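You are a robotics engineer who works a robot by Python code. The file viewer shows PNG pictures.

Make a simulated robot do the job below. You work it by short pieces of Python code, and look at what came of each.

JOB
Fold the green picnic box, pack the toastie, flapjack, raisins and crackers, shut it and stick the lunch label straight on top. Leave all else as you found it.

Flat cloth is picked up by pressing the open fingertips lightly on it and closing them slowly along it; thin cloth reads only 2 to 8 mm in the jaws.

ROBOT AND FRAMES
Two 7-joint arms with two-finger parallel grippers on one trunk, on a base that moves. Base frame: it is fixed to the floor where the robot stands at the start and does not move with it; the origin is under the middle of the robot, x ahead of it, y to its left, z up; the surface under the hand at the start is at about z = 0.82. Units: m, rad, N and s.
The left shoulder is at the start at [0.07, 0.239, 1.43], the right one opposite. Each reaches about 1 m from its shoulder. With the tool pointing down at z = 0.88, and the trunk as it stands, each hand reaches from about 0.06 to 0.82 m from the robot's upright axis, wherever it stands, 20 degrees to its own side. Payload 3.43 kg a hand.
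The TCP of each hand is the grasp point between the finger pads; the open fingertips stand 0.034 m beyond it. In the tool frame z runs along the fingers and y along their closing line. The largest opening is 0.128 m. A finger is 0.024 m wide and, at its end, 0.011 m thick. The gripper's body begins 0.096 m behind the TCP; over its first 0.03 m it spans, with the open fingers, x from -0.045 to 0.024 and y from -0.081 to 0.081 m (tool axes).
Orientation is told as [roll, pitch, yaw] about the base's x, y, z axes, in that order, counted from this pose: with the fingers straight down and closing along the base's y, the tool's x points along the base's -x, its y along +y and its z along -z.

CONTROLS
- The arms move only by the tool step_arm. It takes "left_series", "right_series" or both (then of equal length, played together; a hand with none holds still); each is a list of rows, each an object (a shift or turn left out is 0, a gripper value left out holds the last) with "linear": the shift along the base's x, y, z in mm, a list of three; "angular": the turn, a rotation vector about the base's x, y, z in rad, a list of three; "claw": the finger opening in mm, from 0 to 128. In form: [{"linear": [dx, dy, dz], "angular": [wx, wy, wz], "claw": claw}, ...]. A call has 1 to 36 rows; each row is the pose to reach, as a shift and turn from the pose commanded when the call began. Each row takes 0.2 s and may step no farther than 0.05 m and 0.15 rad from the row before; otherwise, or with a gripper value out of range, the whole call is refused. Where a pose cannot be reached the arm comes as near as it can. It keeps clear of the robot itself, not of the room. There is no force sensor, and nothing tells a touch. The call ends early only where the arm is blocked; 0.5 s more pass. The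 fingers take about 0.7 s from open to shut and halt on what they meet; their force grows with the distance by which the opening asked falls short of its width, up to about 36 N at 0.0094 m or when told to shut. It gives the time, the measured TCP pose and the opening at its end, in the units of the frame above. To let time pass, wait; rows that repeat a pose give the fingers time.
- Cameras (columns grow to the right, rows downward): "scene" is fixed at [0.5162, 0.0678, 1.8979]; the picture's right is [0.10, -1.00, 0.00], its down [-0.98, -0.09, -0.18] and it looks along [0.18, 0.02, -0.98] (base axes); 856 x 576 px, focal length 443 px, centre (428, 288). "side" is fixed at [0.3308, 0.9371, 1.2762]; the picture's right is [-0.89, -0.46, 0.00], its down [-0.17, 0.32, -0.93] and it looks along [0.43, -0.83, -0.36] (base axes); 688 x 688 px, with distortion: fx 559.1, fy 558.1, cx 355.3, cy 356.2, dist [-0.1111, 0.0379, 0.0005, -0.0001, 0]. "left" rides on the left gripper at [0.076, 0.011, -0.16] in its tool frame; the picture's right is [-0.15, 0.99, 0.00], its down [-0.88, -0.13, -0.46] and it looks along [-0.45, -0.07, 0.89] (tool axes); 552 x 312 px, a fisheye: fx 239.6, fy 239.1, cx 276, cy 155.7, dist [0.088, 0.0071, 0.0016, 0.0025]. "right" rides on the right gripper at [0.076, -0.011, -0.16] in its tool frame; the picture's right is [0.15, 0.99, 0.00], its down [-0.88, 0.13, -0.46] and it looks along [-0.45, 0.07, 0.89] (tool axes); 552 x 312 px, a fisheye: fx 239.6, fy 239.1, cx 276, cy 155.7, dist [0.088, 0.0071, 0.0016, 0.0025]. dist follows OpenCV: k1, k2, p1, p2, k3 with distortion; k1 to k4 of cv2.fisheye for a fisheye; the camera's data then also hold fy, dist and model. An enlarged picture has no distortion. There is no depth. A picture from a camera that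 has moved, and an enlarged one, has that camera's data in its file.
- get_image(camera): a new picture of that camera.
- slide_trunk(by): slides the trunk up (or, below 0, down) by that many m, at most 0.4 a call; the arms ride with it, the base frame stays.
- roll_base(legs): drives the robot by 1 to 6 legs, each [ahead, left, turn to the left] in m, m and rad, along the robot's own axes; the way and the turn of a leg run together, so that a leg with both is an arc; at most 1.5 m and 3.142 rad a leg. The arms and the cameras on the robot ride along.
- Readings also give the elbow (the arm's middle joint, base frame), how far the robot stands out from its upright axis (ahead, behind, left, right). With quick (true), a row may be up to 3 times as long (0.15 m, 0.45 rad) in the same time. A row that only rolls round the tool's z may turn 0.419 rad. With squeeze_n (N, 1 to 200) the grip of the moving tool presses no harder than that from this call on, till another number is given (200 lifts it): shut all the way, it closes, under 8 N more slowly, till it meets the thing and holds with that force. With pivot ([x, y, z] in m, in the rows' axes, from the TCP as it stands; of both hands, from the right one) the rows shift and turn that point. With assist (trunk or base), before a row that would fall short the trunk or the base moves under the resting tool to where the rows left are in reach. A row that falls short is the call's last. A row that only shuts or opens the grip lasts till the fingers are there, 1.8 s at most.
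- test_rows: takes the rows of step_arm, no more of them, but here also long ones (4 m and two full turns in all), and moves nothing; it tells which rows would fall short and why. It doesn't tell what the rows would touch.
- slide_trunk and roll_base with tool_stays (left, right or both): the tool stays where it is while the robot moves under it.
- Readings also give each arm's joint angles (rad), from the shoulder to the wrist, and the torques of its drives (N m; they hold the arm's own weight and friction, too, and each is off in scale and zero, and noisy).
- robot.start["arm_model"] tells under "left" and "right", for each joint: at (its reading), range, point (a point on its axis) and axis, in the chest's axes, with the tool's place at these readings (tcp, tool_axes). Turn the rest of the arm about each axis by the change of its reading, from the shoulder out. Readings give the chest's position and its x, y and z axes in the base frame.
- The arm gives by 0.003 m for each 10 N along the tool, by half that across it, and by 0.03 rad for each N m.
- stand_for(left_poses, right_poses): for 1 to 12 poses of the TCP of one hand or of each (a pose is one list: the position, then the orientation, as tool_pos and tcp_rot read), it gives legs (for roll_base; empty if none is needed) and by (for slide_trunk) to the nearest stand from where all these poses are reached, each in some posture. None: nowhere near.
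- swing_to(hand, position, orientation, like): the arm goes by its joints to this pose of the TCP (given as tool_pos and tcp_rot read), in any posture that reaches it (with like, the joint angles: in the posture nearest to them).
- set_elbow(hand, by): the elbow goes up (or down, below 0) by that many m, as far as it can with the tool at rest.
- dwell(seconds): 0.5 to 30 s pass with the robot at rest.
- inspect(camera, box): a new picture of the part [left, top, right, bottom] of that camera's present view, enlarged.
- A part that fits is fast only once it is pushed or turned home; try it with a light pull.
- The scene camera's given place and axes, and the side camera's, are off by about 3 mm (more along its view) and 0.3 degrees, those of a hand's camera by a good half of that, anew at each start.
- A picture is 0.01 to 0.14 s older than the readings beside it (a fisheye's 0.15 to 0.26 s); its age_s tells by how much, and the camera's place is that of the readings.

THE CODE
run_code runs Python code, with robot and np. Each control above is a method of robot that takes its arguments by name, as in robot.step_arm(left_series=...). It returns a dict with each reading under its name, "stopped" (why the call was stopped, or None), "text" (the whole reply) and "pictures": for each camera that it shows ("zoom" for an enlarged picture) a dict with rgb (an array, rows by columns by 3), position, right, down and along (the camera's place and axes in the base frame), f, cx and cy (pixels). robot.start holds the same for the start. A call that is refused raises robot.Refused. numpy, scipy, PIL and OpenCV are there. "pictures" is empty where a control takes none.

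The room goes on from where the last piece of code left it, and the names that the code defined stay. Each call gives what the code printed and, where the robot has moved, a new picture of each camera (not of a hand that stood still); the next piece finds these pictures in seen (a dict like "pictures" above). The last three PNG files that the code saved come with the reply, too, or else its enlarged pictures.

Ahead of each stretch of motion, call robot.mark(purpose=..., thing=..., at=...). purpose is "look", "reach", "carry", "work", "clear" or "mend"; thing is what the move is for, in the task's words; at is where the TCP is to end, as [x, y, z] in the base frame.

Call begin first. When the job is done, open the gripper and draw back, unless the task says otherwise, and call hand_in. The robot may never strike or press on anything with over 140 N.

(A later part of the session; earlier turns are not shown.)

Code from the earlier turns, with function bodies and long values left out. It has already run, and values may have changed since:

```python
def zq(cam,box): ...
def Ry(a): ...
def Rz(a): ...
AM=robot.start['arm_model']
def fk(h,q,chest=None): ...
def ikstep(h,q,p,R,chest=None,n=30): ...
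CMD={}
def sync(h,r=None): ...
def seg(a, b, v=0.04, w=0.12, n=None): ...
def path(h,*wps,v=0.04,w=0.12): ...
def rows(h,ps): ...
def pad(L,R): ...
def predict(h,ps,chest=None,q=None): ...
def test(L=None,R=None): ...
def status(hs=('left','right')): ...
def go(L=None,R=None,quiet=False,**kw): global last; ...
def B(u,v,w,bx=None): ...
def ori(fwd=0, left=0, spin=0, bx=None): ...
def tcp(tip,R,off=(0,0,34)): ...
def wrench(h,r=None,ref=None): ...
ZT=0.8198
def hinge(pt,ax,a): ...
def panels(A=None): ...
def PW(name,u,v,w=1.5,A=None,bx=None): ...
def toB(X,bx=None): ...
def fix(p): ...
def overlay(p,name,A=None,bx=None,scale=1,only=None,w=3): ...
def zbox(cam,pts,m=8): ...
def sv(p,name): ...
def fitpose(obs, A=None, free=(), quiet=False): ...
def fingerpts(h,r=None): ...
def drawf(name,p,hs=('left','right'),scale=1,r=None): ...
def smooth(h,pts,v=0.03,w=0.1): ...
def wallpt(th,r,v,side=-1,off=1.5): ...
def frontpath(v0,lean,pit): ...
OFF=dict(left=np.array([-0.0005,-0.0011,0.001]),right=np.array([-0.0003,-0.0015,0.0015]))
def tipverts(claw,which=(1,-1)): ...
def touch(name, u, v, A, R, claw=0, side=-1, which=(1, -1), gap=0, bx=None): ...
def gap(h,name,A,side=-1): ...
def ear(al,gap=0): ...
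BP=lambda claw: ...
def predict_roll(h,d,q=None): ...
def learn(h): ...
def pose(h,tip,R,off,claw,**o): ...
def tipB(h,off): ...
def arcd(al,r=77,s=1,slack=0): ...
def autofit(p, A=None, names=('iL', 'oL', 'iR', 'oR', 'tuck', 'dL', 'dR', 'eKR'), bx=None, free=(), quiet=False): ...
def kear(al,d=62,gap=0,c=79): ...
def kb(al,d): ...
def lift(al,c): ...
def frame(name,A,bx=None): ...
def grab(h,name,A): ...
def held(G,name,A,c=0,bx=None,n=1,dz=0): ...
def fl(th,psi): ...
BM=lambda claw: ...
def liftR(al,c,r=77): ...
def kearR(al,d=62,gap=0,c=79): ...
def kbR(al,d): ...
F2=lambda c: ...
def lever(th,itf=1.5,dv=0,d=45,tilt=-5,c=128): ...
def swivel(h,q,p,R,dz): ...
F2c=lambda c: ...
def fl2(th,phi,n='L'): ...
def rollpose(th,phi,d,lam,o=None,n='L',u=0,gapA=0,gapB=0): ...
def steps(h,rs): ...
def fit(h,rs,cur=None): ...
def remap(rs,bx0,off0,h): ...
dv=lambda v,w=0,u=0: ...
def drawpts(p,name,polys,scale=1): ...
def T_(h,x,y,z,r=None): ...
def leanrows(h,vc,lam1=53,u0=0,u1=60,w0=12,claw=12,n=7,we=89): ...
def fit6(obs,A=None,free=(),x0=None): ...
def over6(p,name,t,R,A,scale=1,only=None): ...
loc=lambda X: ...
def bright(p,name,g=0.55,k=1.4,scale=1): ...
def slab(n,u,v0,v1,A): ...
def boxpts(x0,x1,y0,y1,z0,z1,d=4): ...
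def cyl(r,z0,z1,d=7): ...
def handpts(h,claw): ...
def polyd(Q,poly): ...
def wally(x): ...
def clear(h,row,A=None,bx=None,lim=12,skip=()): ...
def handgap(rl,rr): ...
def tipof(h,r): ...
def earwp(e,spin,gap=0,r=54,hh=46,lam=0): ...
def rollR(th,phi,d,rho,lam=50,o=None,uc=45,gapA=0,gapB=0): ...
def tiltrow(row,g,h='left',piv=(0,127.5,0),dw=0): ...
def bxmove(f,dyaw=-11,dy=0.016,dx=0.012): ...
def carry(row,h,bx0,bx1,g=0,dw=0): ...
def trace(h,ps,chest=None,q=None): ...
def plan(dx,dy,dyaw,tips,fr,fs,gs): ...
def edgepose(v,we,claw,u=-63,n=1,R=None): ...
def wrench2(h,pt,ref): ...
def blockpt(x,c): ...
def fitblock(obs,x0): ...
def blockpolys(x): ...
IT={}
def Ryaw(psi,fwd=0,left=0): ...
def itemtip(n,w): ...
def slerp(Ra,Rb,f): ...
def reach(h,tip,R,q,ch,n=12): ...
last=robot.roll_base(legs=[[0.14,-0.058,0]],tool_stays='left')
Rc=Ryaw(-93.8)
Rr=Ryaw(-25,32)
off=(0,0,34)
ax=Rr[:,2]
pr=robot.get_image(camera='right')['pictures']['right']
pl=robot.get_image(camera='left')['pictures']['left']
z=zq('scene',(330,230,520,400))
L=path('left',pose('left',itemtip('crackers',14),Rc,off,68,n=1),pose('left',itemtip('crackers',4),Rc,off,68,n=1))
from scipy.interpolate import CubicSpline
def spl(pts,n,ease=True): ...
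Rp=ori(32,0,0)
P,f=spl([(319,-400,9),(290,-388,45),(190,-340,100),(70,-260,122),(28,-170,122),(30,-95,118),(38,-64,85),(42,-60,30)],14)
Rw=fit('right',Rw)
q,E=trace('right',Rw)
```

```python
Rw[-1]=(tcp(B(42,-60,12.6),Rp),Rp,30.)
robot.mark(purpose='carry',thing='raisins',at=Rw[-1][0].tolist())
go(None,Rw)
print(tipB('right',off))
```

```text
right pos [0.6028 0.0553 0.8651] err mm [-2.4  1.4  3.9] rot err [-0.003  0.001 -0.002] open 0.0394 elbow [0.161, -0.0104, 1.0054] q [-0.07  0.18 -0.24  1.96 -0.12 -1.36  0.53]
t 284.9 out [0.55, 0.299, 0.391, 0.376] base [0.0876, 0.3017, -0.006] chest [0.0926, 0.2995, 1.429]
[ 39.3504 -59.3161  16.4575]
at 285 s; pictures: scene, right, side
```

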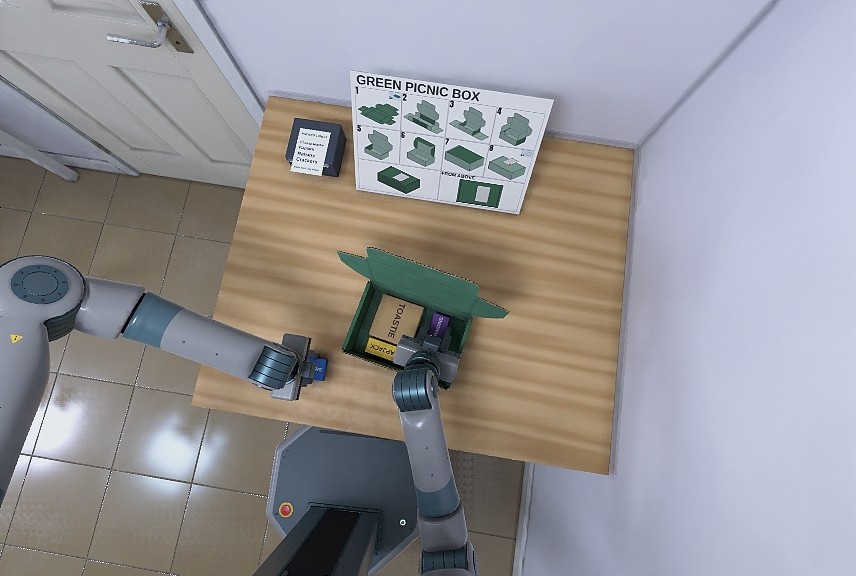

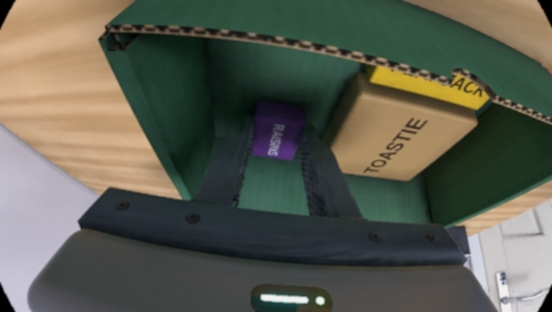

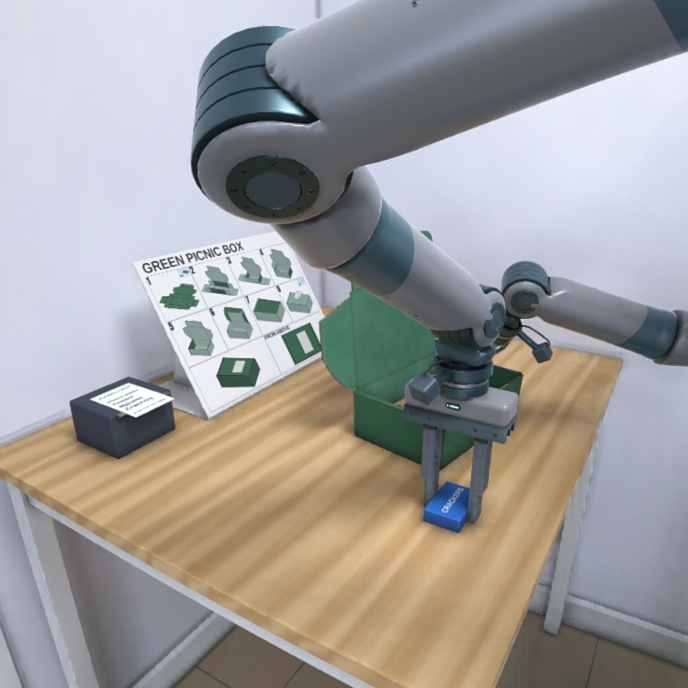

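```python
print(np.array(AM['right']['range']).round(2).tolist())
def flapgrip(h,A,a=112,b=31,lam=0,claw=0,dn=0):
    s=1 if h=='left' else -1;n='dL' if s>0 else 'dR'
    M=frame(n,A);ea=M[:3,0];eb=M[:3,1]*s
    z=-(np.cos(np.radians(lam))*ea+np.sin(np.radians(lam))*eb);x=np.cos(np.radians(lam))*eb-np.sin(np.radians(lam))*ea
    R=np.c_[x,np.cross(z,x),z];tip=PW(n,160+a,s*(115+b),1.5+dn,A)
    return (tcp(tip,R)-OFF[h],R,claw)
for h in('left','right'):
  for lam in (0,10,20):
    print('---',h,lam)
    seq=[{'dL':0,'dR':0}]+[{'dL':d,'dR':d,'lid':-3.7} for d in range(10,100,10)]+[{'dL':92,'dR':92,'lid':g} for g in range(5,61,5)]
    rs=[flapgrip(h,A,lam=lam) for A in seq]
    pre=fit(h,[(CMD[h][0]+[0,0,.12],CMD[h][1],0),rs[0]])
    q,E=trace(h,pre);print('start',np.round(q,2),E[-1])
    q1,E=trace(h,rs[:10],q=q);print('folded',np.round(q1,2),E[-1])
    q2,E=trace(h,rs[10:],q=q1);print('tilted',np.round(q2,2),E[-1], np.linalg.norm(fk(h,q2)[0]-rs[-1][0]).round(4))
    print([clear(h,rs[i],seq[i],skip=('dL','dR')) for i in(0,9,15,20,21)])
```

```text
[[-1.15, 2.97], [-0.4, 2.57], [-2.57, 2.57], [0.03, 2.51], [-2.86, 2.86], [-2.01, 2.01], [-3.0, 3.0]]
--- left 0
start [ 1.52 -0.01 -1.95  1.11  1.79 -1.28 -0.73] [0.5839 0.5013 1.3953]
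folded [ 1.6  -0.05 -2.07  1.23  1.88 -1.18  0.95] [0.5838 0.4865 1.425 ]
tilted [ 1.36 -0.17 -2.56  1.98  0.17 -1.65  2.58] [0.5618 0.4464 1.3172] 0.0
[{}, {'rail/tuck': 11.9}, {'rail/tuck': 11.0}, {'rail/tuck': 11.0}, {'rail/tuck': 11.0}]
--- left 10
start [ 1.49  0.09 -1.89  1.16  1.85 -1.19 -0.8 ] [0.5844 0.5433 1.3843]
folded [ 1.65 -0.01 -2.11  1.44  1.68 -1.02  1.18] [0.5851 0.5039 1.4483]
tilted [ 1.21 -0.1  -2.52  1.92 -0.06 -1.81  2.45] [0.5441 0.4747 1.2536] 0.0
[{}, {}, {}, {}, {}]
--- left 20
start [ 1.44  0.18 -1.83  1.18  1.92 -1.11 -0.9 ] [0.5799 0.5804 1.3664]
folded [ 1.66  0.03 -2.12  1.61  1.37 -0.98  1.46] [0.586  0.52   1.4499]
tilted [ 1.1  -0.09 -2.54  1.81 -0.25 -1.92  2.41] [0.5231 0.4793 1.2122] 0.0
[{}, {}, {}, {}, {}]
--- right 0
start [ 0.7   0.68 -0.58  1.67  1.02 -2.   -0.76] [ 0.3976 -0.1985  1.1841]
folded [ 0.7   0.68 -0.64  1.78  1.07 -2.    0.95] [ 0.3975 -0.1974  1.1829]
tilted [-0.03  0.8  -0.95  2.28 -0.58 -1.38  1.48] [ 0.1648 -0.231   1.1118] 0.0
[{}, {'rail/tuck': 11.9}, {'rail/tuck': 11.0}, {'rail/tuck': 11.0}, {'rail/tuck': 11.0}]
--- right 10
start [ 0.59  0.65 -0.35  1.67  1.04 -1.98 -0.86] [ 0.3739 -0.1919  1.1567]
folded [ 0.57  0.65 -0.51  1.94  0.87 -2.01  0.92] [ 0.3688 -0.1885  1.1496]
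tilted [-0.2   0.71 -0.82  2.19 -0.87 -1.23  1.51] [ 0.1098 -0.2005  1.0894] 0.0
[{}, {}, {}, {}, {}]
--- right 20
start [ 0.53  0.69 -0.27  1.64  1.18 -1.87 -0.91] [ 0.3513 -0.2073  1.1541]
folded [ 0.43  0.58 -0.39  2.08  0.63 -2.01  0.84] [ 0.3355 -0.1667  1.1105]
tilted [-0.36  0.55 -0.63  2.07 -1.19 -1.    1.6 ] [ 0.0477 -0.1475  1.0679] 0.0
[{}, {}, {}, {}, {}]
at 285 s; pictures: none, as the robot has not moved
```

```python
def lidseq(gend=57):
    s=[{'dL':d,'dR':d,'lid':-3.7+17*(d/92)**1.0} for d in np.linspace(0,92,13)]
    s+=[{'dL':92,'dR':92,'lid':g} for g in np.linspace(13.3,gend,8)[1:]]
    return s
seq=lidseq()
for lam in (12,18):
    rs=[flapgrip('right',A,lam=lam,claw=10) for A in seq]
    pre=[(CMD['right'][0]+[-.02,0,.12],CMD['right'][1],40)]
    print(lam,robot.test_rows(right_series=rows('right',pre+rs))['text'])
    q,E=trace('right',fit('right',pre+rs[:1]))
    for r_ in rs:
        q,e=ikstep('right',q,r_[0],r_[1]);E=fk('right',q)[2][3]
        zmin=min((r_[0]+Q@r_[1].T/1000)[:,2].min() for Q in handpts('right',10).values())
        print(np.round(q,2),'%.4f'%e,'wall %.3f'%(E[1]-wally(E[0])),'zmin %.0f'%((zmin-ZT)*1000))
```

```text
12 every row is in reach
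[ 0.58  0.66 -0.34  1.66  1.07 -1.96 -0.87] 0.0000 wall 0.191 zmin 188
[ 0.53  0.66 -0.3   1.74  1.04 -1.94 -0.72] 0.0000 wall 0.189 zmin 189
[ 0.48  0.66 -0.27  1.82  1.   -1.94 -0.58] 0.0000 wall 0.188 zmin 190
[ 0.44  0.65 -0.24  1.89  0.95 -1.93 -0.44] 0.0000 wall 0.190 zmin 190
[ 0.4   0.64 -0.22  1.95  0.89 -1.93 -0.3 ] 0.0000 wall 0.194 zmin 191
[ 0.36  0.62 -0.2   2.02  0.83 -1.94 -0.17] 0.0000 wall 0.200 zmin 190
[ 0.33  0.59 -0.18  2.07  0.76 -1.95 -0.04] 0.0000 wall 0.208 zmin 189
[ 0.3   0.56 -0.17  2.12  0.69 -1.96  0.08] 0.0000 wall 0.218 zmin 188
[ 0.27  0.53 -0.17  2.16  0.61 -1.97  0.2 ] 0.0000 wall 0.230 zmin 186
[ 0.25  0.49 -0.17  2.2   0.52 -1.99  0.31] 0.0000 wall 0.243 zmin 185
[ 0.23  0.45 -0.17  2.23  0.44 -2.    0.42] 0.0000 wall 0.258 zmin 184
[ 0.22  0.43 -0.2   2.25  0.37 -2.01  0.55] 0.0000 wall 0.266 zmin 182
[ 0.21  0.43 -0.23  2.27  0.31 -2.01  0.69] 0.0001 wall 0.270 zmin 181
[ 0.12  0.44 -0.26  2.34  0.2  -1.89  0.71] 0.0000 wall 0.261 zmin 174
[ 0.01  0.46 -0.29  2.39  0.08 -1.76  0.73] 0.0000 wall 0.255 zmin 165
[-0.09  0.47 -0.33  2.41 -0.07 -1.6   0.77] 0.0000 wall 0.250 zmin 156
[-0.2   0.46 -0.36  2.4  -0.22 -1.43  0.81] 0.0000 wall 0.250 zmin 146
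[-0.3   0.45 -0.38  2.36 -0.39 -1.25  0.88] 0.0000 wall 0.253 zmin 134
[-0.38  0.42 -0.38  2.3  -0.57 -1.07  0.97] 0.0001 wall 0.263 zmin 123
[-0.45  0.37 -0.36  2.22 -0.77 -0.89  1.09] 0.0001 wall 0.280 zmin 96
18 every row is in reach
[ 0.54  0.68 -0.29  1.65  1.16 -1.89 -0.9 ] 0.0000 wall 0.181 zmin 187
[ 0.48  0.69 -0.25  1.74  1.12 -1.86 -0.75] 0.0000 wall 0.177 zmin 188
[ 0.43  0.69 -0.22  1.83  1.07 -1.84 -0.6 ] 0.0000 wall 0.175 zmin 189
[ 0.38  0.68 -0.19  1.91  1.01 -1.82 -0.46] 0.0000 wall 0.176 zmin 189
[ 0.33  0.67 -0.17  1.99  0.95 -1.82 -0.31] 0.0000 wall 0.179 zmin 189
[ 0.29  0.65 -0.15  2.05  0.87 -1.82 -0.18] 0.0000 wall 0.185 zmin 189
[ 0.25  0.62 -0.14  2.12  0.79 -1.82 -0.05] 0.0000 wall 0.194 zmin 188
[ 0.22  0.59 -0.13  2.17  0.69 -1.83  0.08] 0.0000 wall 0.205 zmin 187
[ 0.2   0.55 -0.14  2.22  0.59 -1.85  0.2 ] 0.0000 wall 0.219 zmin 185
[ 0.17  0.51 -0.14  2.26  0.49 -1.87  0.31] 0.0000 wall 0.235 zmin 184
[ 0.16  0.46 -0.16  2.29  0.38 -1.89  0.41] 0.0000 wall 0.252 zmin 183
[ 0.14  0.41 -0.17  2.31  0.27 -1.91  0.51] 0.0000 wall 0.271 zmin 181
[ 0.13  0.36 -0.19  2.32  0.16 -1.93  0.6 ] 0.0000 wall 0.292 zmin 180
[ 0.03  0.38 -0.22  2.37  0.06 -1.79  0.62] 0.0000 wall 0.286 zmin 173
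[-0.08  0.38 -0.25  2.4  -0.06 -1.63  0.65] 0.0000 wall 0.281 zmin 164
[-0.19  0.38 -0.28  2.41 -0.2  -1.45  0.69] 0.0000 wall 0.280 zmin 155
[-0.29  0.37 -0.3   2.38 -0.34 -1.25  0.75] 0.0000 wall 0.283 zmin 145
[-0.39  0.34 -0.3   2.32 -0.51 -1.05  0.83] 0.0001 wall 0.292 zmin 134
[-0.46  0.29 -0.28  2.25 -0.69 -0.85  0.94] 0.0001 wall 0.310 zmin 108
[-0.52  0.21 -0.23  2.15 -0.92 -0.64  1.09] 0.0000 wall 0.342 zmin 74
at 285 s; pictures: scene, side
```

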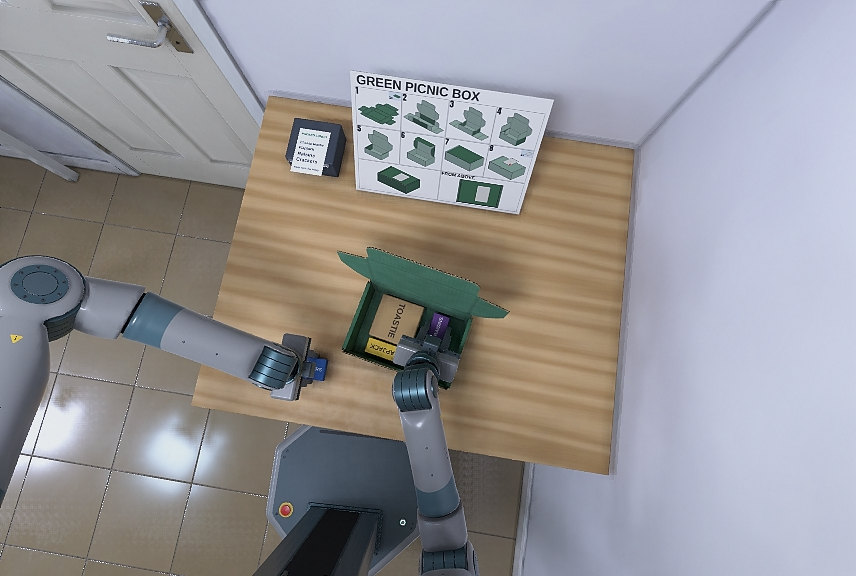

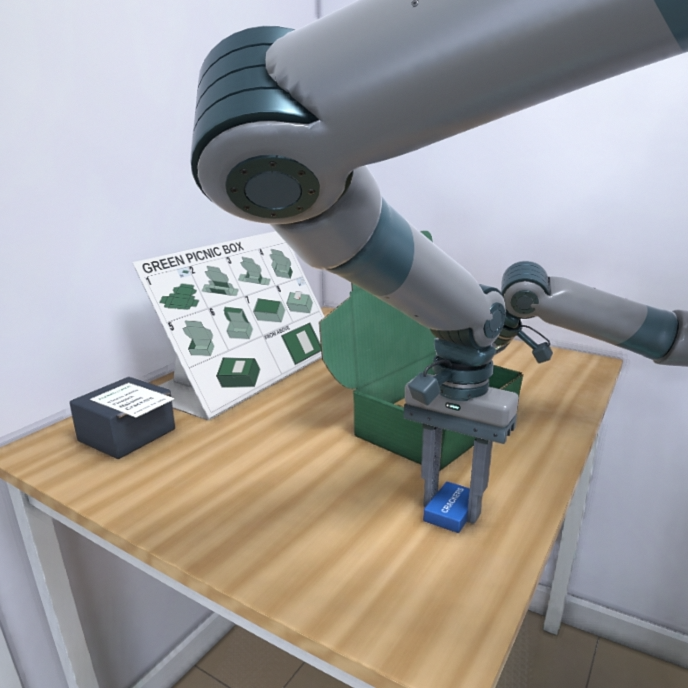

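```python
robot.mark(purpose='carry',thing='raisins',at=tcp(B(43,-60,12.5),Rp).tolist())
p1=CMD['right'][0]+dv(0,-3.3,3.5)
if go(None,[(p1,Rp,30.)]):
    print(tipB('right',off))
    robot.mark(purpose='clear',thing='raisins',at=p1.tolist())
    go(None,[(p1,Rp,48.)],squeeze_n=200)
print(tipB('right',off))
LAM={'left':12,'right':16}
OFF['right']=np.zeros(3)
g0=flapgrip('right',{'dL':0,'dR':0},lam=LAM['right'],claw=30)
pre=(g0[0]-g0[1][:,2]*0.05,g0[1],30.)
tp=tipof('right',pre);print(tp)
P,f=spl([(43,-60,12),(30,-60,50),(12,-66,105),(12,-105,165),(45,-150,222),tp],14)
Rw=[]
for i,(p_,f_) in enumerate(zip(P,f)):
    R_=slerp(Rp,pre[1],np.clip((i-1)/12,0,1));Rw.append((tcp(B(*p_),R_),R_,48. if i<4 else 30.))
Rw=fit('right',Rw)
Rc2=ori(0,0,-90)
P,f=spl([(-148,195,4),(-147,194,55),(-132,180,103),(-85,100,116),(-45,10,116),(-31,-50,103),(-29,-60,60),(-29,-60,22)],14)
L=[(CMD['left'][0],Rc,41.)]*1
for p_,f_ in zip(P,f):
    R_=slerp(Rc,Rc2,np.clip((f_-0.15)/0.5,0,1));L.append((tcp(B(*p_),R_)-OFF['left'],R_,41.))
L.append((tcp(B(-29,-60,7.5),Rc2)-OFF['left'],Rc2,41.))
L=fit('left',L)
Lp,Rp_=pad(L,Rw)
for a_,b_ in zip(Lp,Rp_): print(tipof('left',a_),clear('left',(a_[0],a_[1],57),lim=15),tipof('right',b_),clear('right',b_,lim=20),handgap(a_,b_))
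test(L,Rw);q,E=trace('right',Rw);print(E[:,1]-wally(E[:,0]))
```

```text
right pos [0.6092 0.0526 0.8626] err mm [ 0.6 -0.5  4.7] rot err [-0.005  0.002 -0.002] open 0.0394 elbow [0.163, -0.0102, 1.0069] q [-0.06  0.18 -0.24  1.95 -0.12 -1.35  0.52]
t 285.5 out [0.554, 0.299, 0.391, 0.376] base [0.0876, 0.3017, -0.006] chest [0.0925, 0.2995, 1.4291]
[ 46.2029 -60.5034  13.9578]
right pos [0.6088 0.0517 0.8603] err mm [ 0.2 -1.4  2.4] rot err [-0.004  0.003 -0.002] open 0.0484 elbow [0.1628, -0.0132, 1.003] q [-0.06  0.18 -0.24  1.94 -0.12 -1.35  0.52]
t 286.1 out [0.555, 0.299, 0.391, 0.376] base [0.0876, 0.3017, -0.006] chest [0.0927, 0.2994, 1.429]
[ 45.9655 -61.4378  11.6217]
[ 104.5 -159.8  238.7]
[-147.1  195.     4. ] {'f+/table': 5.0, 'f-/table': 5.0} [ 38.8 -60.   24.5] {'f+/table': 19.5, 'f+/base': 16.6, 'f-/table': 19.5, 'f-/base': 16.6, 'f-/eKR': 19.8, 'f-/sR': 17.5, 'f-/iR': 16.1} 150
[-148.6  195.2   22.5] {} [ 30.9 -60.   47.5] {'f-/sR': 17.5, 'f-/iR': 16.1} 149
[-146.7  193.8   57. ] {} [ 22.5 -60.4  70.7] {} 159
[-138.1  186.9   90.7] {} [ 14.9 -63.   93.7] {} 162
[-124.   168.8  112. ] {} [ 10.1 -70.2 115.4] {} 153
[-106.7  139.9  118. ] {} [  8.7 -82.3 135.8] {} 140
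[-88.7 107.  116.5] {} [ 10.3 -97.4 155.7] {} 127
[-72.3  76.  114.9] {} [  14.6 -113.6  175.6] {} 117
[-58.   46.1 115. ] {} [  21.8 -129.1  194.9] {} 107
[-46.1  13.5 115.9] {} [  33.  -142.4  211.8] {} 92
[-36.6 -23.1 115.2] {} [  49.4 -151.8  224.5] {} 73
[-30.8 -51.  101.6] {} [  70.9 -156.8  232.4] {'f-/dR': 15.9} 63
[-29.1 -59.6  68.7] {} [  91.8 -159.   236.6] {'f-/dR': 19.8} 68
[-29.  -60.2  38.6] {'f-/F': 8.9} [ 104.5 -159.8  238.7] {} 81
[-29. -60.  22.] {'f-/F': 8.0} [ 104.5 -159.8  238.7] {} 88
[-29.  -60.    7.5] {'f+/table': 8.5, 'f+/base': 5.6, 'f-/table': 8.5, 'f-/base': 5.6, 'f-/F': 7.2} [ 104.5 -159.8  238.7] {} 89
n rows 16 every row is in reach
left pred q [ 1.18 -0.35 -2.1   1.05  1.41 -1.07 -0.26] err 0.0000 elbow end [0.5129 0.3612 1.2649] y range 0.361 0.624
right pred q [ 0.63  0.73 -0.32  1.67  1.21 -1.96 -0.85] err 0.0002 elbow end [ 0.3715 -0.2202  1.1833] y range -0.229 -0.01
[0.3656 0.3653 0.3395 0.3133 0.2854 0.2561 0.2273 0.201  0.1792 0.1635 0.1554 0.1553 0.1606 0.1672]
at 286 s; pictures: scene, right, side
```

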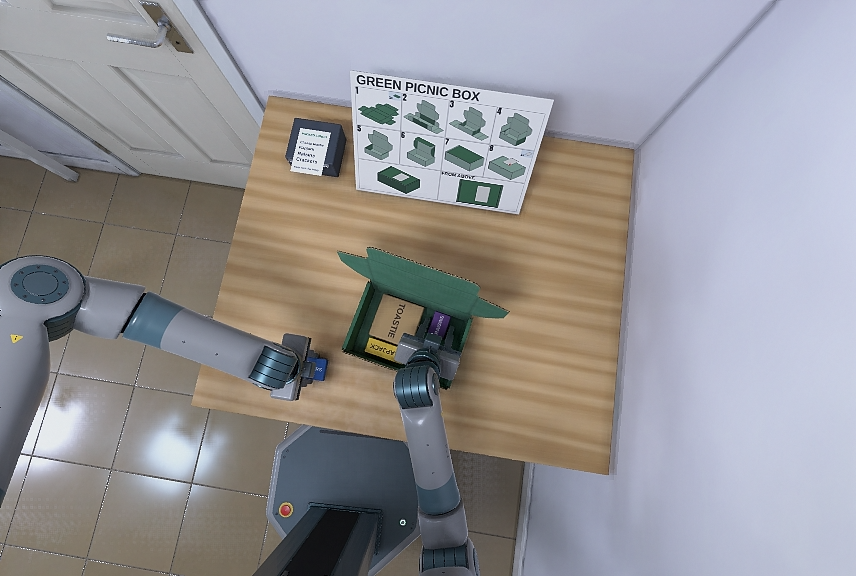

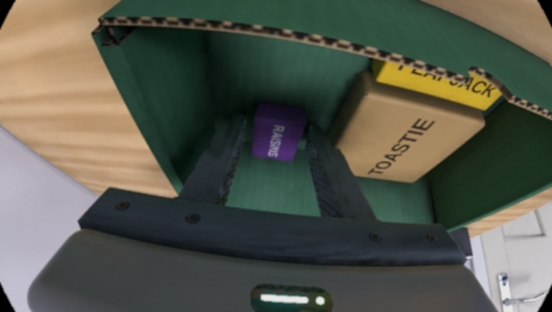

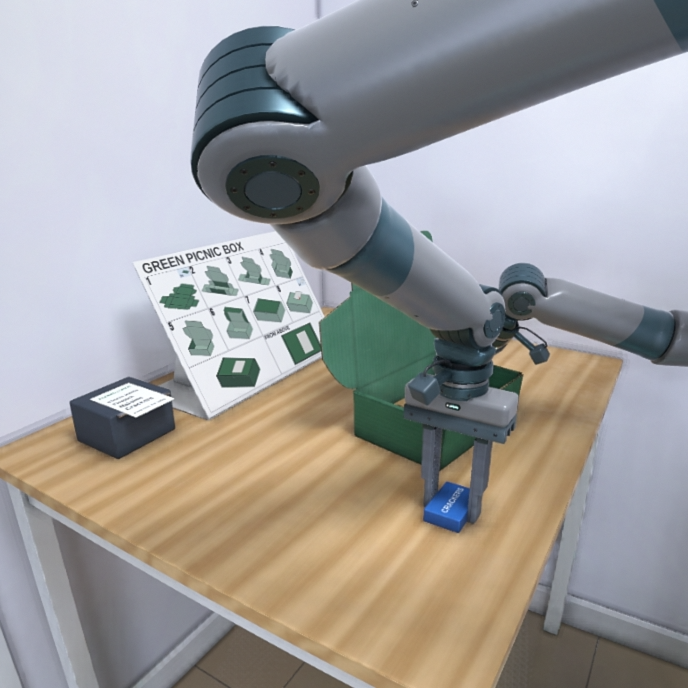

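```python
def rpath(lam,back,pts,i0,i1,n=14):
    g0=flapgrip('right',{'dL':0,'dR':0},lam=lam,claw=30)
    pre=(g0[0]-g0[1][:,2]*back,g0[1],30.);tp=tipof('right',pre)
    P,f=spl(pts+[tp],n);Rw=[]
    for i,(p_,f_) in enumerate(zip(P,f)):
        R_=slerp(Rp,pre[1],np.clip((i-i0)/(i1-i0),0,1));Rw.append((tcp(B(*p_),R_),R_,48. if i<4 else 30.))
    return fit('right',Rw)
for lam,back,pts,i0,i1 in [(16,.05,[(46,-61,12),(40,-61,50),(35,-66,105),(38,-95,165),(58,-135,228)],1,13),(16,.045,[(46,-61,12),(42,-61,50),(42,-66,105),(45,-90,165),(58,-130,225)],1,13),(14,.045,[(46,-61,12),(42,-61,50),(42,-66,105),(45,-90,165),(58,-130,225)],1,13)]:
    Rw=rpath(lam,back,pts,i0,i1);q,E=trace('right',Rw);print(len(Rw),(E[:,1]-wally(E[:,0])).round(3),q.round(2));print([clear('right',r_,lim=20) for r_ in Rw[2:]])
print([ (k,np.round(v,3)) for k,v in last.items() if 'elbow' in k])
```

```text
14 [0.365 0.364 0.339 0.313 0.287 0.261 0.237 0.214 0.195 0.18  0.17  0.165 0.166 0.169] [ 0.62  0.72 -0.31  1.67  1.21 -1.97 -0.85]
[{}, {}, {}, {}, {}, {}, {}, {}, {'f-/dR': 17.3}, {'f-/dR': 14.9}, {'f-/dR': 20.0}, {}]
14 [0.365 0.364 0.339 0.313 0.288 0.264 0.241 0.219 0.2   0.184 0.173 0.168 0.168 0.171] [ 0.62  0.72 -0.31  1.67  1.2  -1.96 -0.85]
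[{}, {}, {}, {}, {}, {}, {}, {}, {'f-/dR': 15.3}, {'f-/dR': 10.8}, {'f-/dR': 15.5}, {}]
14 [0.365 0.364 0.339 0.314 0.29  0.266 0.243 0.222 0.204 0.189 0.178 0.173 0.172 0.175] [ 0.63  0.71 -0.32  1.68  1.17 -1.99 -0.84]
[{}, {}, {}, {}, {}, {}, {}, {}, {'f-/dR': 15.5}, {'f-/dR': 10.4}, {'f-/dR': 15.0}, {}]
[('left_elbow', array([0.556, 0.617, 1.287])), ('right_elbow', array([ 0.163, -0.013,  1.003]))]
at 286 s; pictures: none, as the robot has not moved
```

```python
Rw=rpath(16,.05,[(46,-61,12),(40,-61,50),(35,-66,105),(38,-95,165),(56,-135,230)],1,13)
P,f=spl([(-148,195,4),(-147,194,55),(-132,180,103),(-85,100,116),(-45,10,116),(-30,-50,103),(-27,-60,60),(-27,-60,22)],14)
L=[]
for p_,f_ in zip(P,f):
    R_=slerp(Rc,Rc2,np.clip((f_-0.15)/0.5,0,1));L.append((tcp(B(*p_),R_)-OFF['left'],R_,41.))
L.append((tcp(B(-27,-60,7.5),Rc2)-OFF['left'],Rc2,41.))
L=fit('left',[(CMD['left'][0],Rc,41.)]+L)
Lp,Rp_=pad(L,Rw);print([handgap(a_,b_) for a_,b_ in zip(Lp,Rp_)])
robot.mark(purpose='carry',thing='crackers',at=L[-1][0].tolist())
go(L,Rw)
print(tipB('left',off),tipB('right',off))
```

```text
[153, 153, 162, 168, 160, 142, 124, 108, 93, 76, 59, 54, 64, 80, 87, 88]
left pos [0.5547 0.0682 0.8601] err mm [ 1.4 -1.1 -1.4] rot err [-0.001  0.002  0.003] open 0.0491 elbow [0.5072, 0.3764, 1.2446] q [ 1.11 -0.32 -1.98  1.06  1.29 -1.15 -0.27]
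right pos [ 0.6614 -0.0736  1.094 ] err mm [-0.4 -1.7  3. ] rot err [ 0.001 -0.004 -0.005] open 0.0304 elbow [0.3656, -0.2586, 1.2291] q [ 0.71  0.88 -0.55  1.7   1.37 -1.78 -0.77]
t 290.4 out [0.649, 0.299, 0.312, 0.649] base [0.0876, 0.3017, -0.006] chest [0.0953, 0.2958, 1.4308]
[-28.5013 -57.8517   6.3001] [ 104.6672 -161.4696  241.742 ]
at 290 s; pictures: scene, right, left, side
```

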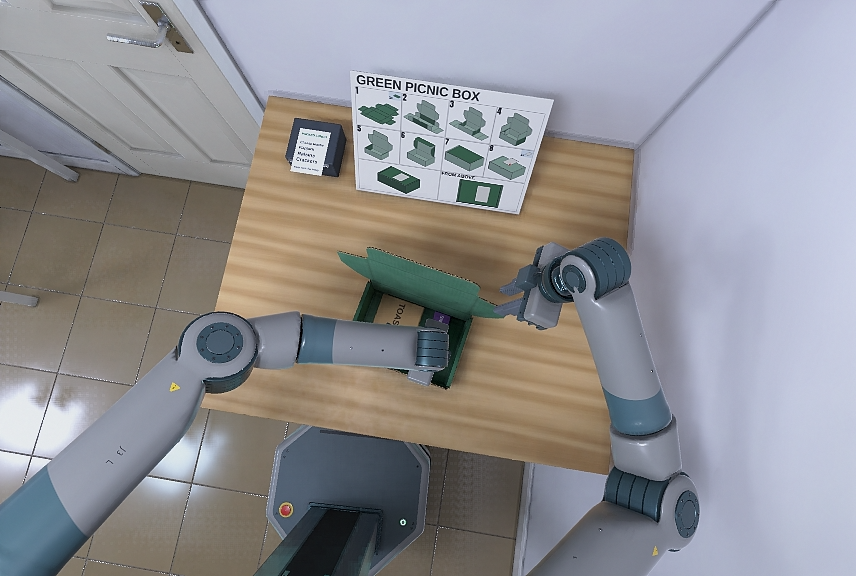

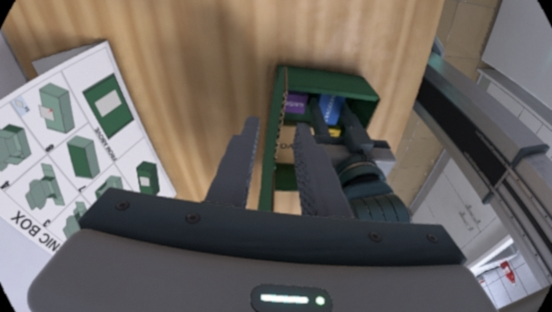

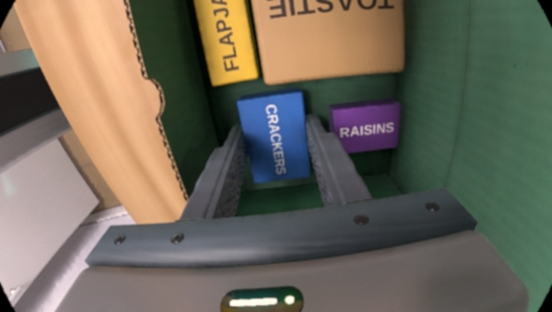

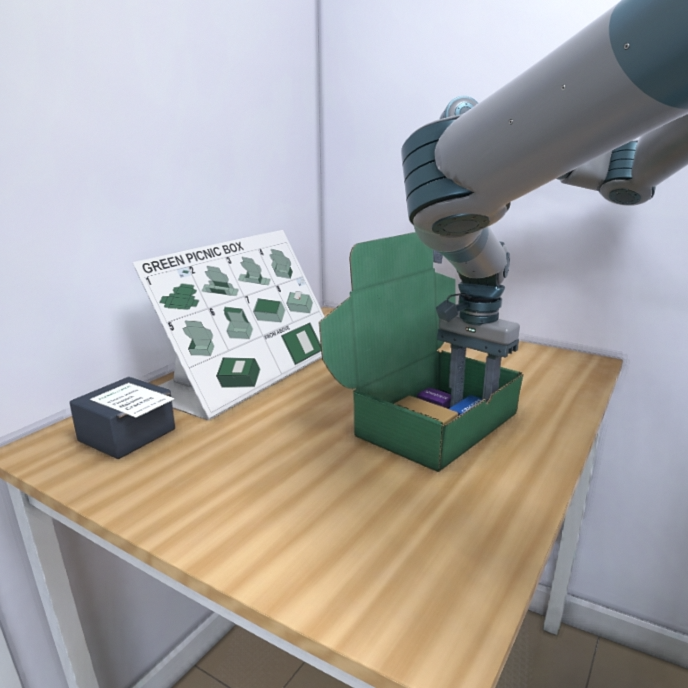

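```python
E=np.array(last['right_elbow']);t,T,P_,A_=fk('right',last['right_joint angles']);print(E,P_[3],A_[3])
z=zq('scene',(590,420,760,570));
circ=lambda c,r:[c+r*np.array([np.cos(a),np.sin(a),0]) for a in np.linspace(0,2*np.pi,25)]
drawpts(z,'a.png',[circ(E,0.06),circ(E,0.09),[[x,wally(x),E[2]] for x in(0.25,0.5)],[E-A_[3]*.1,E+A_[3]*.1]])
z2=zq('side',(560,120,688,280));drawpts(z2,'b.png',[circ(E,0.09),[E-A_[3]*.1,E+A_[3]*.1]])
print(robot.start.keys());print(robot.start['text'][:1500])
```

```text
[ 0.3656 -0.2586  1.2291] [ 0.3638 -0.2654  1.2307] [-0.0346 -0.5448  0.8379]
dict_keys(['stopped', 'text', 'clock', 'left_tool_pos', 'left_tcp_rot', 'left_opening', 'left_joint angles', 'left_joint torques', 'left_elbow', 'right_tool_pos', 'right_tcp_rot', 'right_opening', 'right_joint angles', 'right_joint torques', 'right_elbow', 'trunk travel left (down, up)', 'robot x, y, heading', 'stands out', 'chest position', 'chest axes', 'pictures', 'arm_model'])
clock: 0.0
left_tool_pos: [0.6052, 0.3785, 1.0741]
left_tcp_rot: [0.001, 0.001, 0.0]
left_opening: 0.1281
left_joint angles: [0.829, 0.82, -0.744, 1.691, 1.105, -1.833, 0.602]
left_joint torques: [17.03, 10.73, 7.44, 4.23, -0.35, 0.39, -0.01]
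left_elbow: [0.3145, 0.537, 1.2386]
right_tool_pos: [0.6982, -0.1719, 1.0487]
right_tcp_rot: [-0.001, 0.002, 0.0]
right_opening: 0.1282
right_joint angles: [0.833, 0.176, -0.48, 1.344, 0.517, -2.019, 0.464]
right_joint torques: [27.56, 2.64, 4.41, 6.46, 0.09, -0.06, -0.26]
right_elbow: [0.4034, -0.2982, 1.1678]
trunk travel left (down, up): [-0.91, 0.03]
robot x, y, heading: [0.0024, -0.0017, 0.001]
stands out: [0.754, 0.299, 0.627, 0.377]
chest position: [0.0069, 0.0017, 1.4283]
chest axes: [[1.0, 0.0, -0.0044], [0.0, 1.0, -0.001], [0.0044, 0.001, 1.0]]
at 290 s; pictures: a.png, b.png
```

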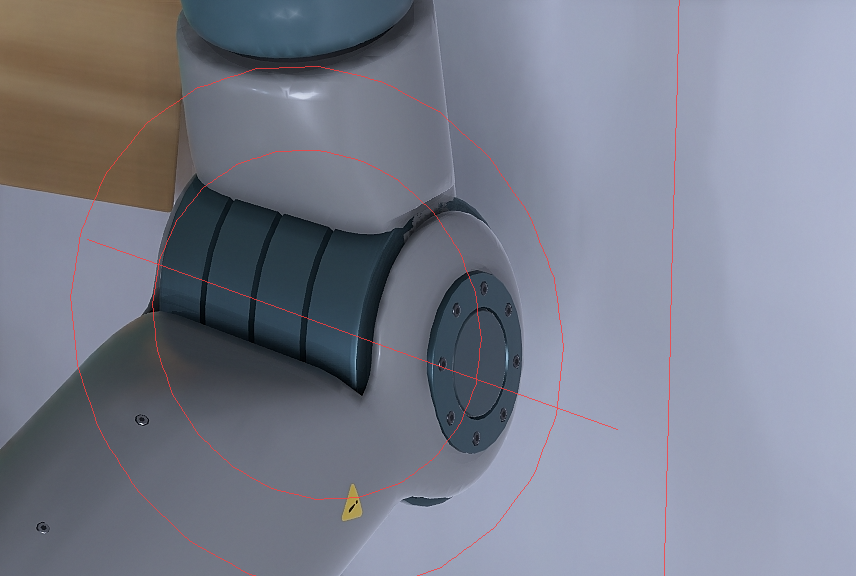

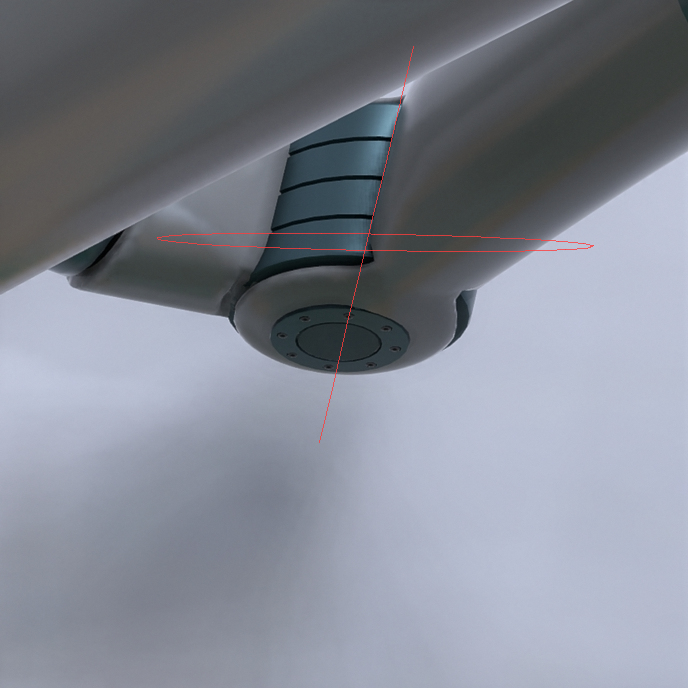

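```python
import copy
AM0=copy.deepcopy(AM)
def softlim(m6):
    for h in('left','right'):
        r=np.array(AM0[h]['range'],float);r[5]=[-m6,m6];AM[h]['range']=r.tolist()
softlim(1.785)
for lam in(16,22):
  for g1 in(13.3,):
    rs=[flapgrip('right',A,lam=lam,claw=10) for A in lidseq()]
    q,E=trace('right',rs);print(lam,(E[:,1]-wally(E[:,0])).round(3),q.round(2))
rs=[flapgrip('left',A,lam=12,claw=10) for A in lidseq()]
q,E=trace('left',fit('left',[(CMD['left'][0]+[0,0,.12],CMD['left'][1],0)]+rs));print(E.round(2)[::3],q.round(2))
softlim(2.01)
```

```text
16 [0.136 0.128 0.121 0.117 0.115 0.115 0.118 0.124 0.132 0.144 0.157 0.155 0.152 0.147 0.143 0.142 0.143 0.146 0.152 0.16 ] [-0.13  0.74 -0.95  2.17 -0.94 -1.3   1.6 ]
22 [0.128 0.118 0.11  0.105 0.102 0.103 0.107 0.115 0.126 0.141 0.159 0.179 0.173 0.168 0.165 0.164 0.166 0.171 0.18  0.19 ] [-0.27  0.64 -0.78  2.09 -1.13 -1.15  1.63]
[[0.53 0.38 1.27]
 [0.56 0.43 1.32]
 [0.58 0.52 1.34]
 [0.58 0.58 1.35]
 [0.58 0.61 1.36]
 [0.58 0.61 1.35]
 [0.57 0.59 1.33]
 [0.56 0.58 1.3 ]
 [0.54 0.58 1.24]
 [0.51 0.57 1.18]] [ 0.99  0.14 -2.2   1.94 -0.33 -1.73  2.05]
at 290 s; pictures: none, as the robot has not moved
```

```python
t,T,P_,A_=fk('right',last['right_joint angles']);print(P_.round(3),t)
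S=P_[1];Wt=T.T@(P_[5]-t);l1=np.linalg.norm(P_[3]-S);l2=np.linalg.norm(P_[3]-P_[5]);print(Wt,l1,l2)
def worst(r_,dS=(0,0,0)):
    S_=S+dS;W=r_[0]+r_[1]@Wt;d=np.linalg.norm(W-S_);n=(W-S_)/d;a=(l1*l1-l2*l2+d*d)/2/d;r=np.sqrt(max(0,l1*l1-a*a));c=S_+n*a
    g=np.array([0.057,1,0]);gp=g-n*(g@n);E=c-r*gp/np.linalg.norm(gp);return round(E[1]-wally(E[0]),3)
for lam in(10,16):
    rs=[flapgrip('right',A,lam=lam,claw=10) for A in lidseq()]
    for dS in((0,0,0),(0,.06,0),(0,.1,0),(-.04,.08,0)): print(lam,dS,[worst(r_,dS) for r_ in rs[::2]])
```

```text
[[ 0.159  0.131  1.431]
 [ 0.158  0.055  1.43 ]
 [ 0.211 -0.045  1.368]
 [ 0.364 -0.265  1.231]
 [ 0.472 -0.243  1.25 ]
 [ 0.667 -0.145  1.321]
 [ 0.665 -0.129  1.269]] [ 0.6582 -0.0754  1.0961]
[-0.     0.    -0.236] 0.4295569464168328 0.3382752176967394
10 (0, 0, 0) [np.float64(0.102), np.float64(0.088), np.float64(0.08), np.float64(0.077), np.float64(0.08), np.float64(0.088), np.float64(0.101), np.float64(0.101), np.float64(0.109), np.float64(0.121)]
10 (0, 0.06, 0) [np.float64(0.144), np.float64(0.128), np.float64(0.118), np.float64(0.113), np.float64(0.113), np.float64(0.117), np.float64(0.125), np.float64(0.121), np.float64(0.125), np.float64(0.138)]
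10 (0, 0.1, 0) [np.float64(0.175), np.float64(0.159), np.float64(0.148), np.float64(0.142), np.float64(0.14), np.float64(0.142), np.float64(0.147), np.float64(0.141), np.float64(0.144), np.float64(0.156)]
10 (-0.04, 0.08, 0) [np.float64(0.18), np.float64(0.16), np.float64(0.147), np.float64(0.14), np.float64(0.138), np.float64(0.14), np.float64(0.146), np.float64(0.138), np.float64(0.14), np.float64(0.151)]
16 (0, 0, 0) [np.float64(0.09), np.float64(0.074), np.float64(0.065), np.float64(0.063), np.float64(0.069), np.float64(0.082), np.float64(0.1), np.float64(0.104), np.float64(0.113), np.float64(0.127)]
16 (0, 0.06, 0) [np.float64(0.135), np.float64(0.117), np.float64(0.106), np.float64(0.102), np.float64(0.103), np.float64(0.11), np.float64(0.123), np.float64(0.122), np.float64(0.129), np.float64(0.145)]
16 (0, 0.1, 0) [np.float64(0.167), np.float64(0.149), np.float64(0.137), np.float64(0.132), np.float64(0.131), np.float64(0.135), np.float64(0.144), np.float64(0.141), np.float64(0.147), np.float64(0.162)]
16 (-0.04, 0.08, 0) [np.float64(0.171), np.float64(0.149), np.float64(0.135), np.float64(0.128), np.float64(0.127), np.float64(0.132), np.float64(0.143), np.float64(0.138), np.float64(0.143), np.float64(0.157)]
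at 290 s; pictures: none, as the robot has not moved
```

```python
robot.mark(purpose='clear',thing='crackers',at=CMD['left'][0].tolist())
go([(CMD['left'][0],Rc2,57.)],squeeze_n=200)
OFF['left']=np.array([0.001,-0.001,0.])
LAM={'left':10,'right':14}
g0=flapgrip('left',{'dL':-3},lam=LAM['left'],claw=30)
pre=(g0[0]-g0[1][:,2]*0.052,g0[1],30.);tp=tipof('left',pre);print(tp)
P,f=spl([(-28,-58,6),(-28,-58,50),(-26,-50,105),(-12,20,165),(20,110,220),(62,150,243),tp],12)
L=[]
for i,(p_,f_) in enumerate(zip(P,f)):
    R_=slerp(Rc2,pre[1],np.clip((i-2)/8,0,1));L.append((tcp(B(*p_),R_)-OFF['left'],R_,57. if i<3 else 30.))
L=fit('left',L)
for a_ in L: print(tipof('left',a_),clear('left',a_,lim=20),handgap(a_,CMD['right']))
test(L)
```

```text
left pos [0.5551 0.068  0.8598] err mm [ 1.8 -1.3 -1.7] rot err [0.001 0.002 0.003] open 0.0572 elbow [0.5092, 0.3721, 1.2439] q [ 1.11 -0.33 -1.98  1.05  1.29 -1.15 -0.27]
t 291.0 out [0.649, 0.299, 0.312, 0.649] base [0.0876, 0.3017, -0.006] chest [0.0953, 0.2958, 1.4308]
[106.9 155.  241.5]
[-28.1 -58.1  26.5] {'f-/F': 9.1} 87
[-27.8 -57.6  64.8] {'f-/F': 17.3} 78
[-26.3 -51.3 101.9] {} 83
[-22.1 -30.4 131.1] {} 104
[-16.    0.8 153.7] {} 139
[ -8.9  34.1 173.4] {} 170
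[ -0.4  65.4 192.3] {} 202
[ 11.8  95.3 210.9] {} 228
[ 30.3 124.8 229.1] {} 253
[ 57.1 147.9 242.1] {} 275
[ 87.3 154.7 243.4] {} 284
[106.9 155.  241.5] {} 285
n rows 12 every row is in reach
left pred q [ 1.45  0.13 -1.66  1.17  1.72 -1.38 -0.83] err 0.0000 elbow end [0.5855 0.5554 1.3775] y range 0.375 0.586
at 291 s; pictures: scene, left, side
```

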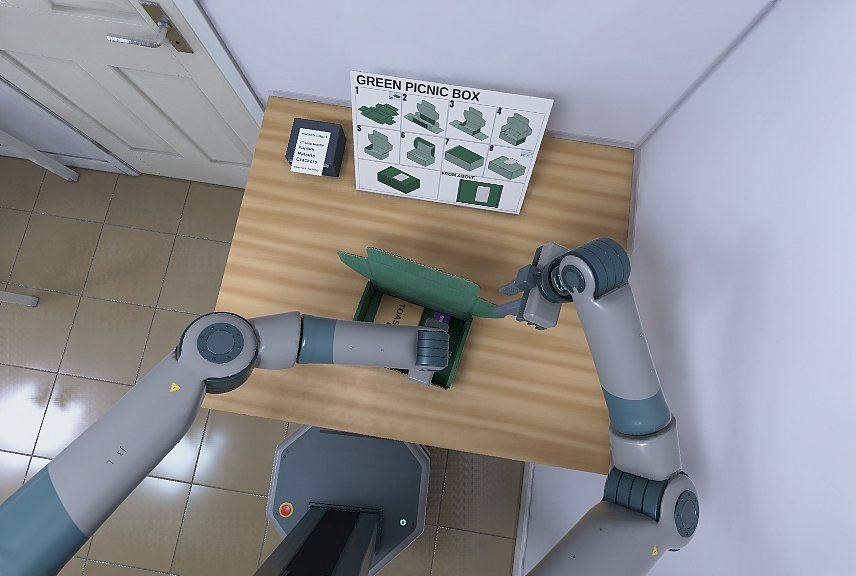

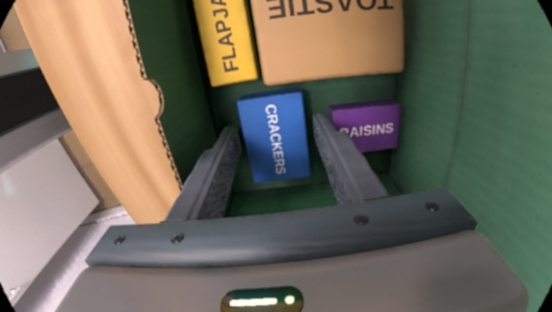

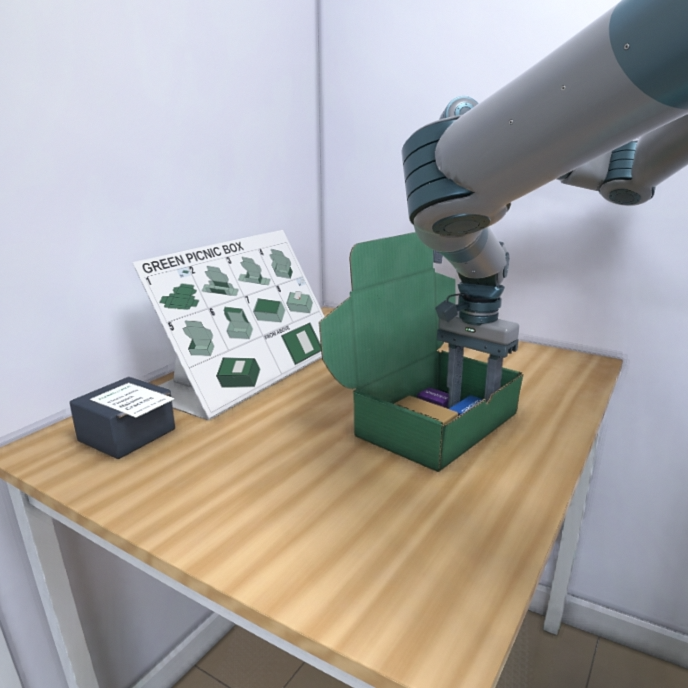

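```python
robot.mark(purpose='reach',thing='left dust flap of the green picnic box',at=g0[0].tolist())
if go(L):
    robot.mark(purpose='reach',thing='dust flaps of the green picnic box (stand clear of the wall)',at=list(last['right_tool_pos']))
    last=robot.roll_base(legs=[[0,0.10,0]],tool_stays='both');print(last['stopped'])
    status()
    for h in('left','right'): sync(h);OFF[h]=np.zeros(3)
    print(tipB('left',off),tipB('right',off))
```

```text
left pos [0.7422 0.2483 1.0943] err mm [ 1.9 -1.2 -0.2] rot err [0.003 0.003 0.   ] open 0.0301 elbow [0.5861, 0.5608, 1.3772] q [ 1.46  0.12 -1.66  1.18  1.72 -1.39 -0.81]
t 294.0 out [0.751, 0.299, 0.333, 0.649] base [0.0876, 0.3017, -0.006] chest [0.0959, 0.2961, 1.4276]
None
left pos [0.7422 0.2474 1.0935] err mm [ 1.9 -2.1 -1. ] rot err [-0.003  0.001  0.002] open 0.0301 elbow [0.5767, 0.5554, 1.3765] q [ 1.44 -0.12 -1.65  0.91  1.72 -1.4  -0.84]
right pos [ 0.6604 -0.0732  1.0931] err mm [-1.4 -1.3  2.1] rot err [ 0.001 -0.004 -0.003] open 0.0304 elbow [0.3362, -0.1904, 1.2578] q [ 0.69  0.99 -0.5   1.54  1.42 -1.76 -1.01]
t 297.1 out [0.752, 0.299, 0.303, 0.672] base [0.092, 0.4006, -0.003] chest [0.0954, 0.3958, 1.4306]
[108.0263 154.058  240.5042] [ 103.5828 -161.3205  240.842 ]
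at 297 s; pictures: scene, left, side
```

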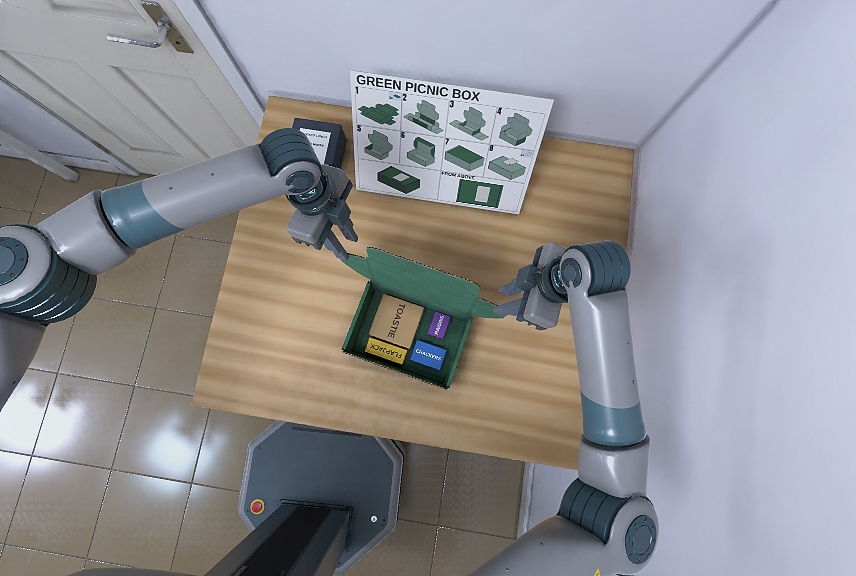

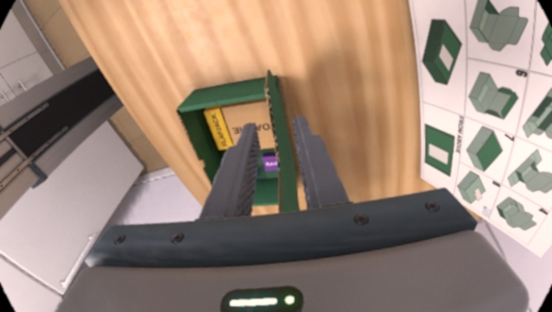

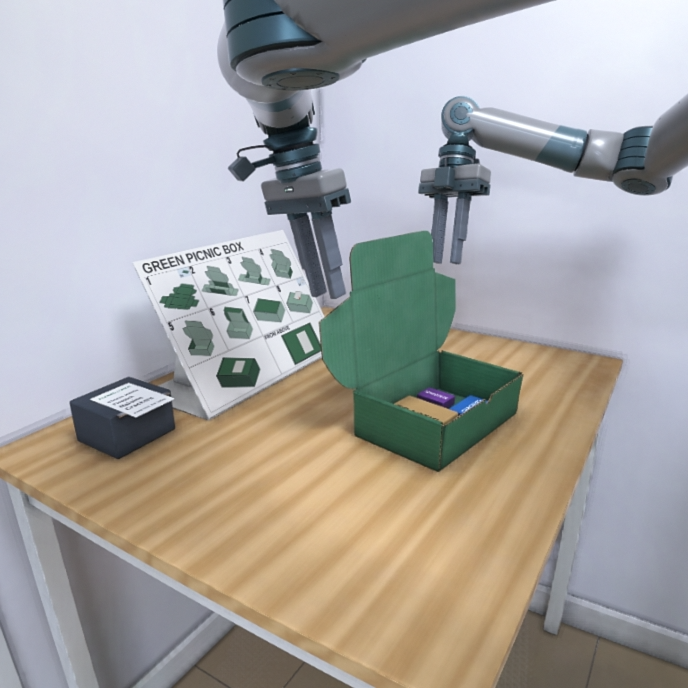

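```python
A={'dL':-3}
zl=zq('left',(180,40,380,220));overlay(zl,'a.png',A,only=('dL','lid','tuck','sL','F'))
zr=zq('right',(180,40,380,220));overlay(zr,'b.png',A,only=('dR','lid','tuck','sR','F'))
zs=zq('side',(300,215,540,480));overlay(zs,'c.png',A,only=('dL','dR','lid','tuck','oL','F','sR'))
```

```text
at 297 s; pictures: a.png, b.png, c.png
```

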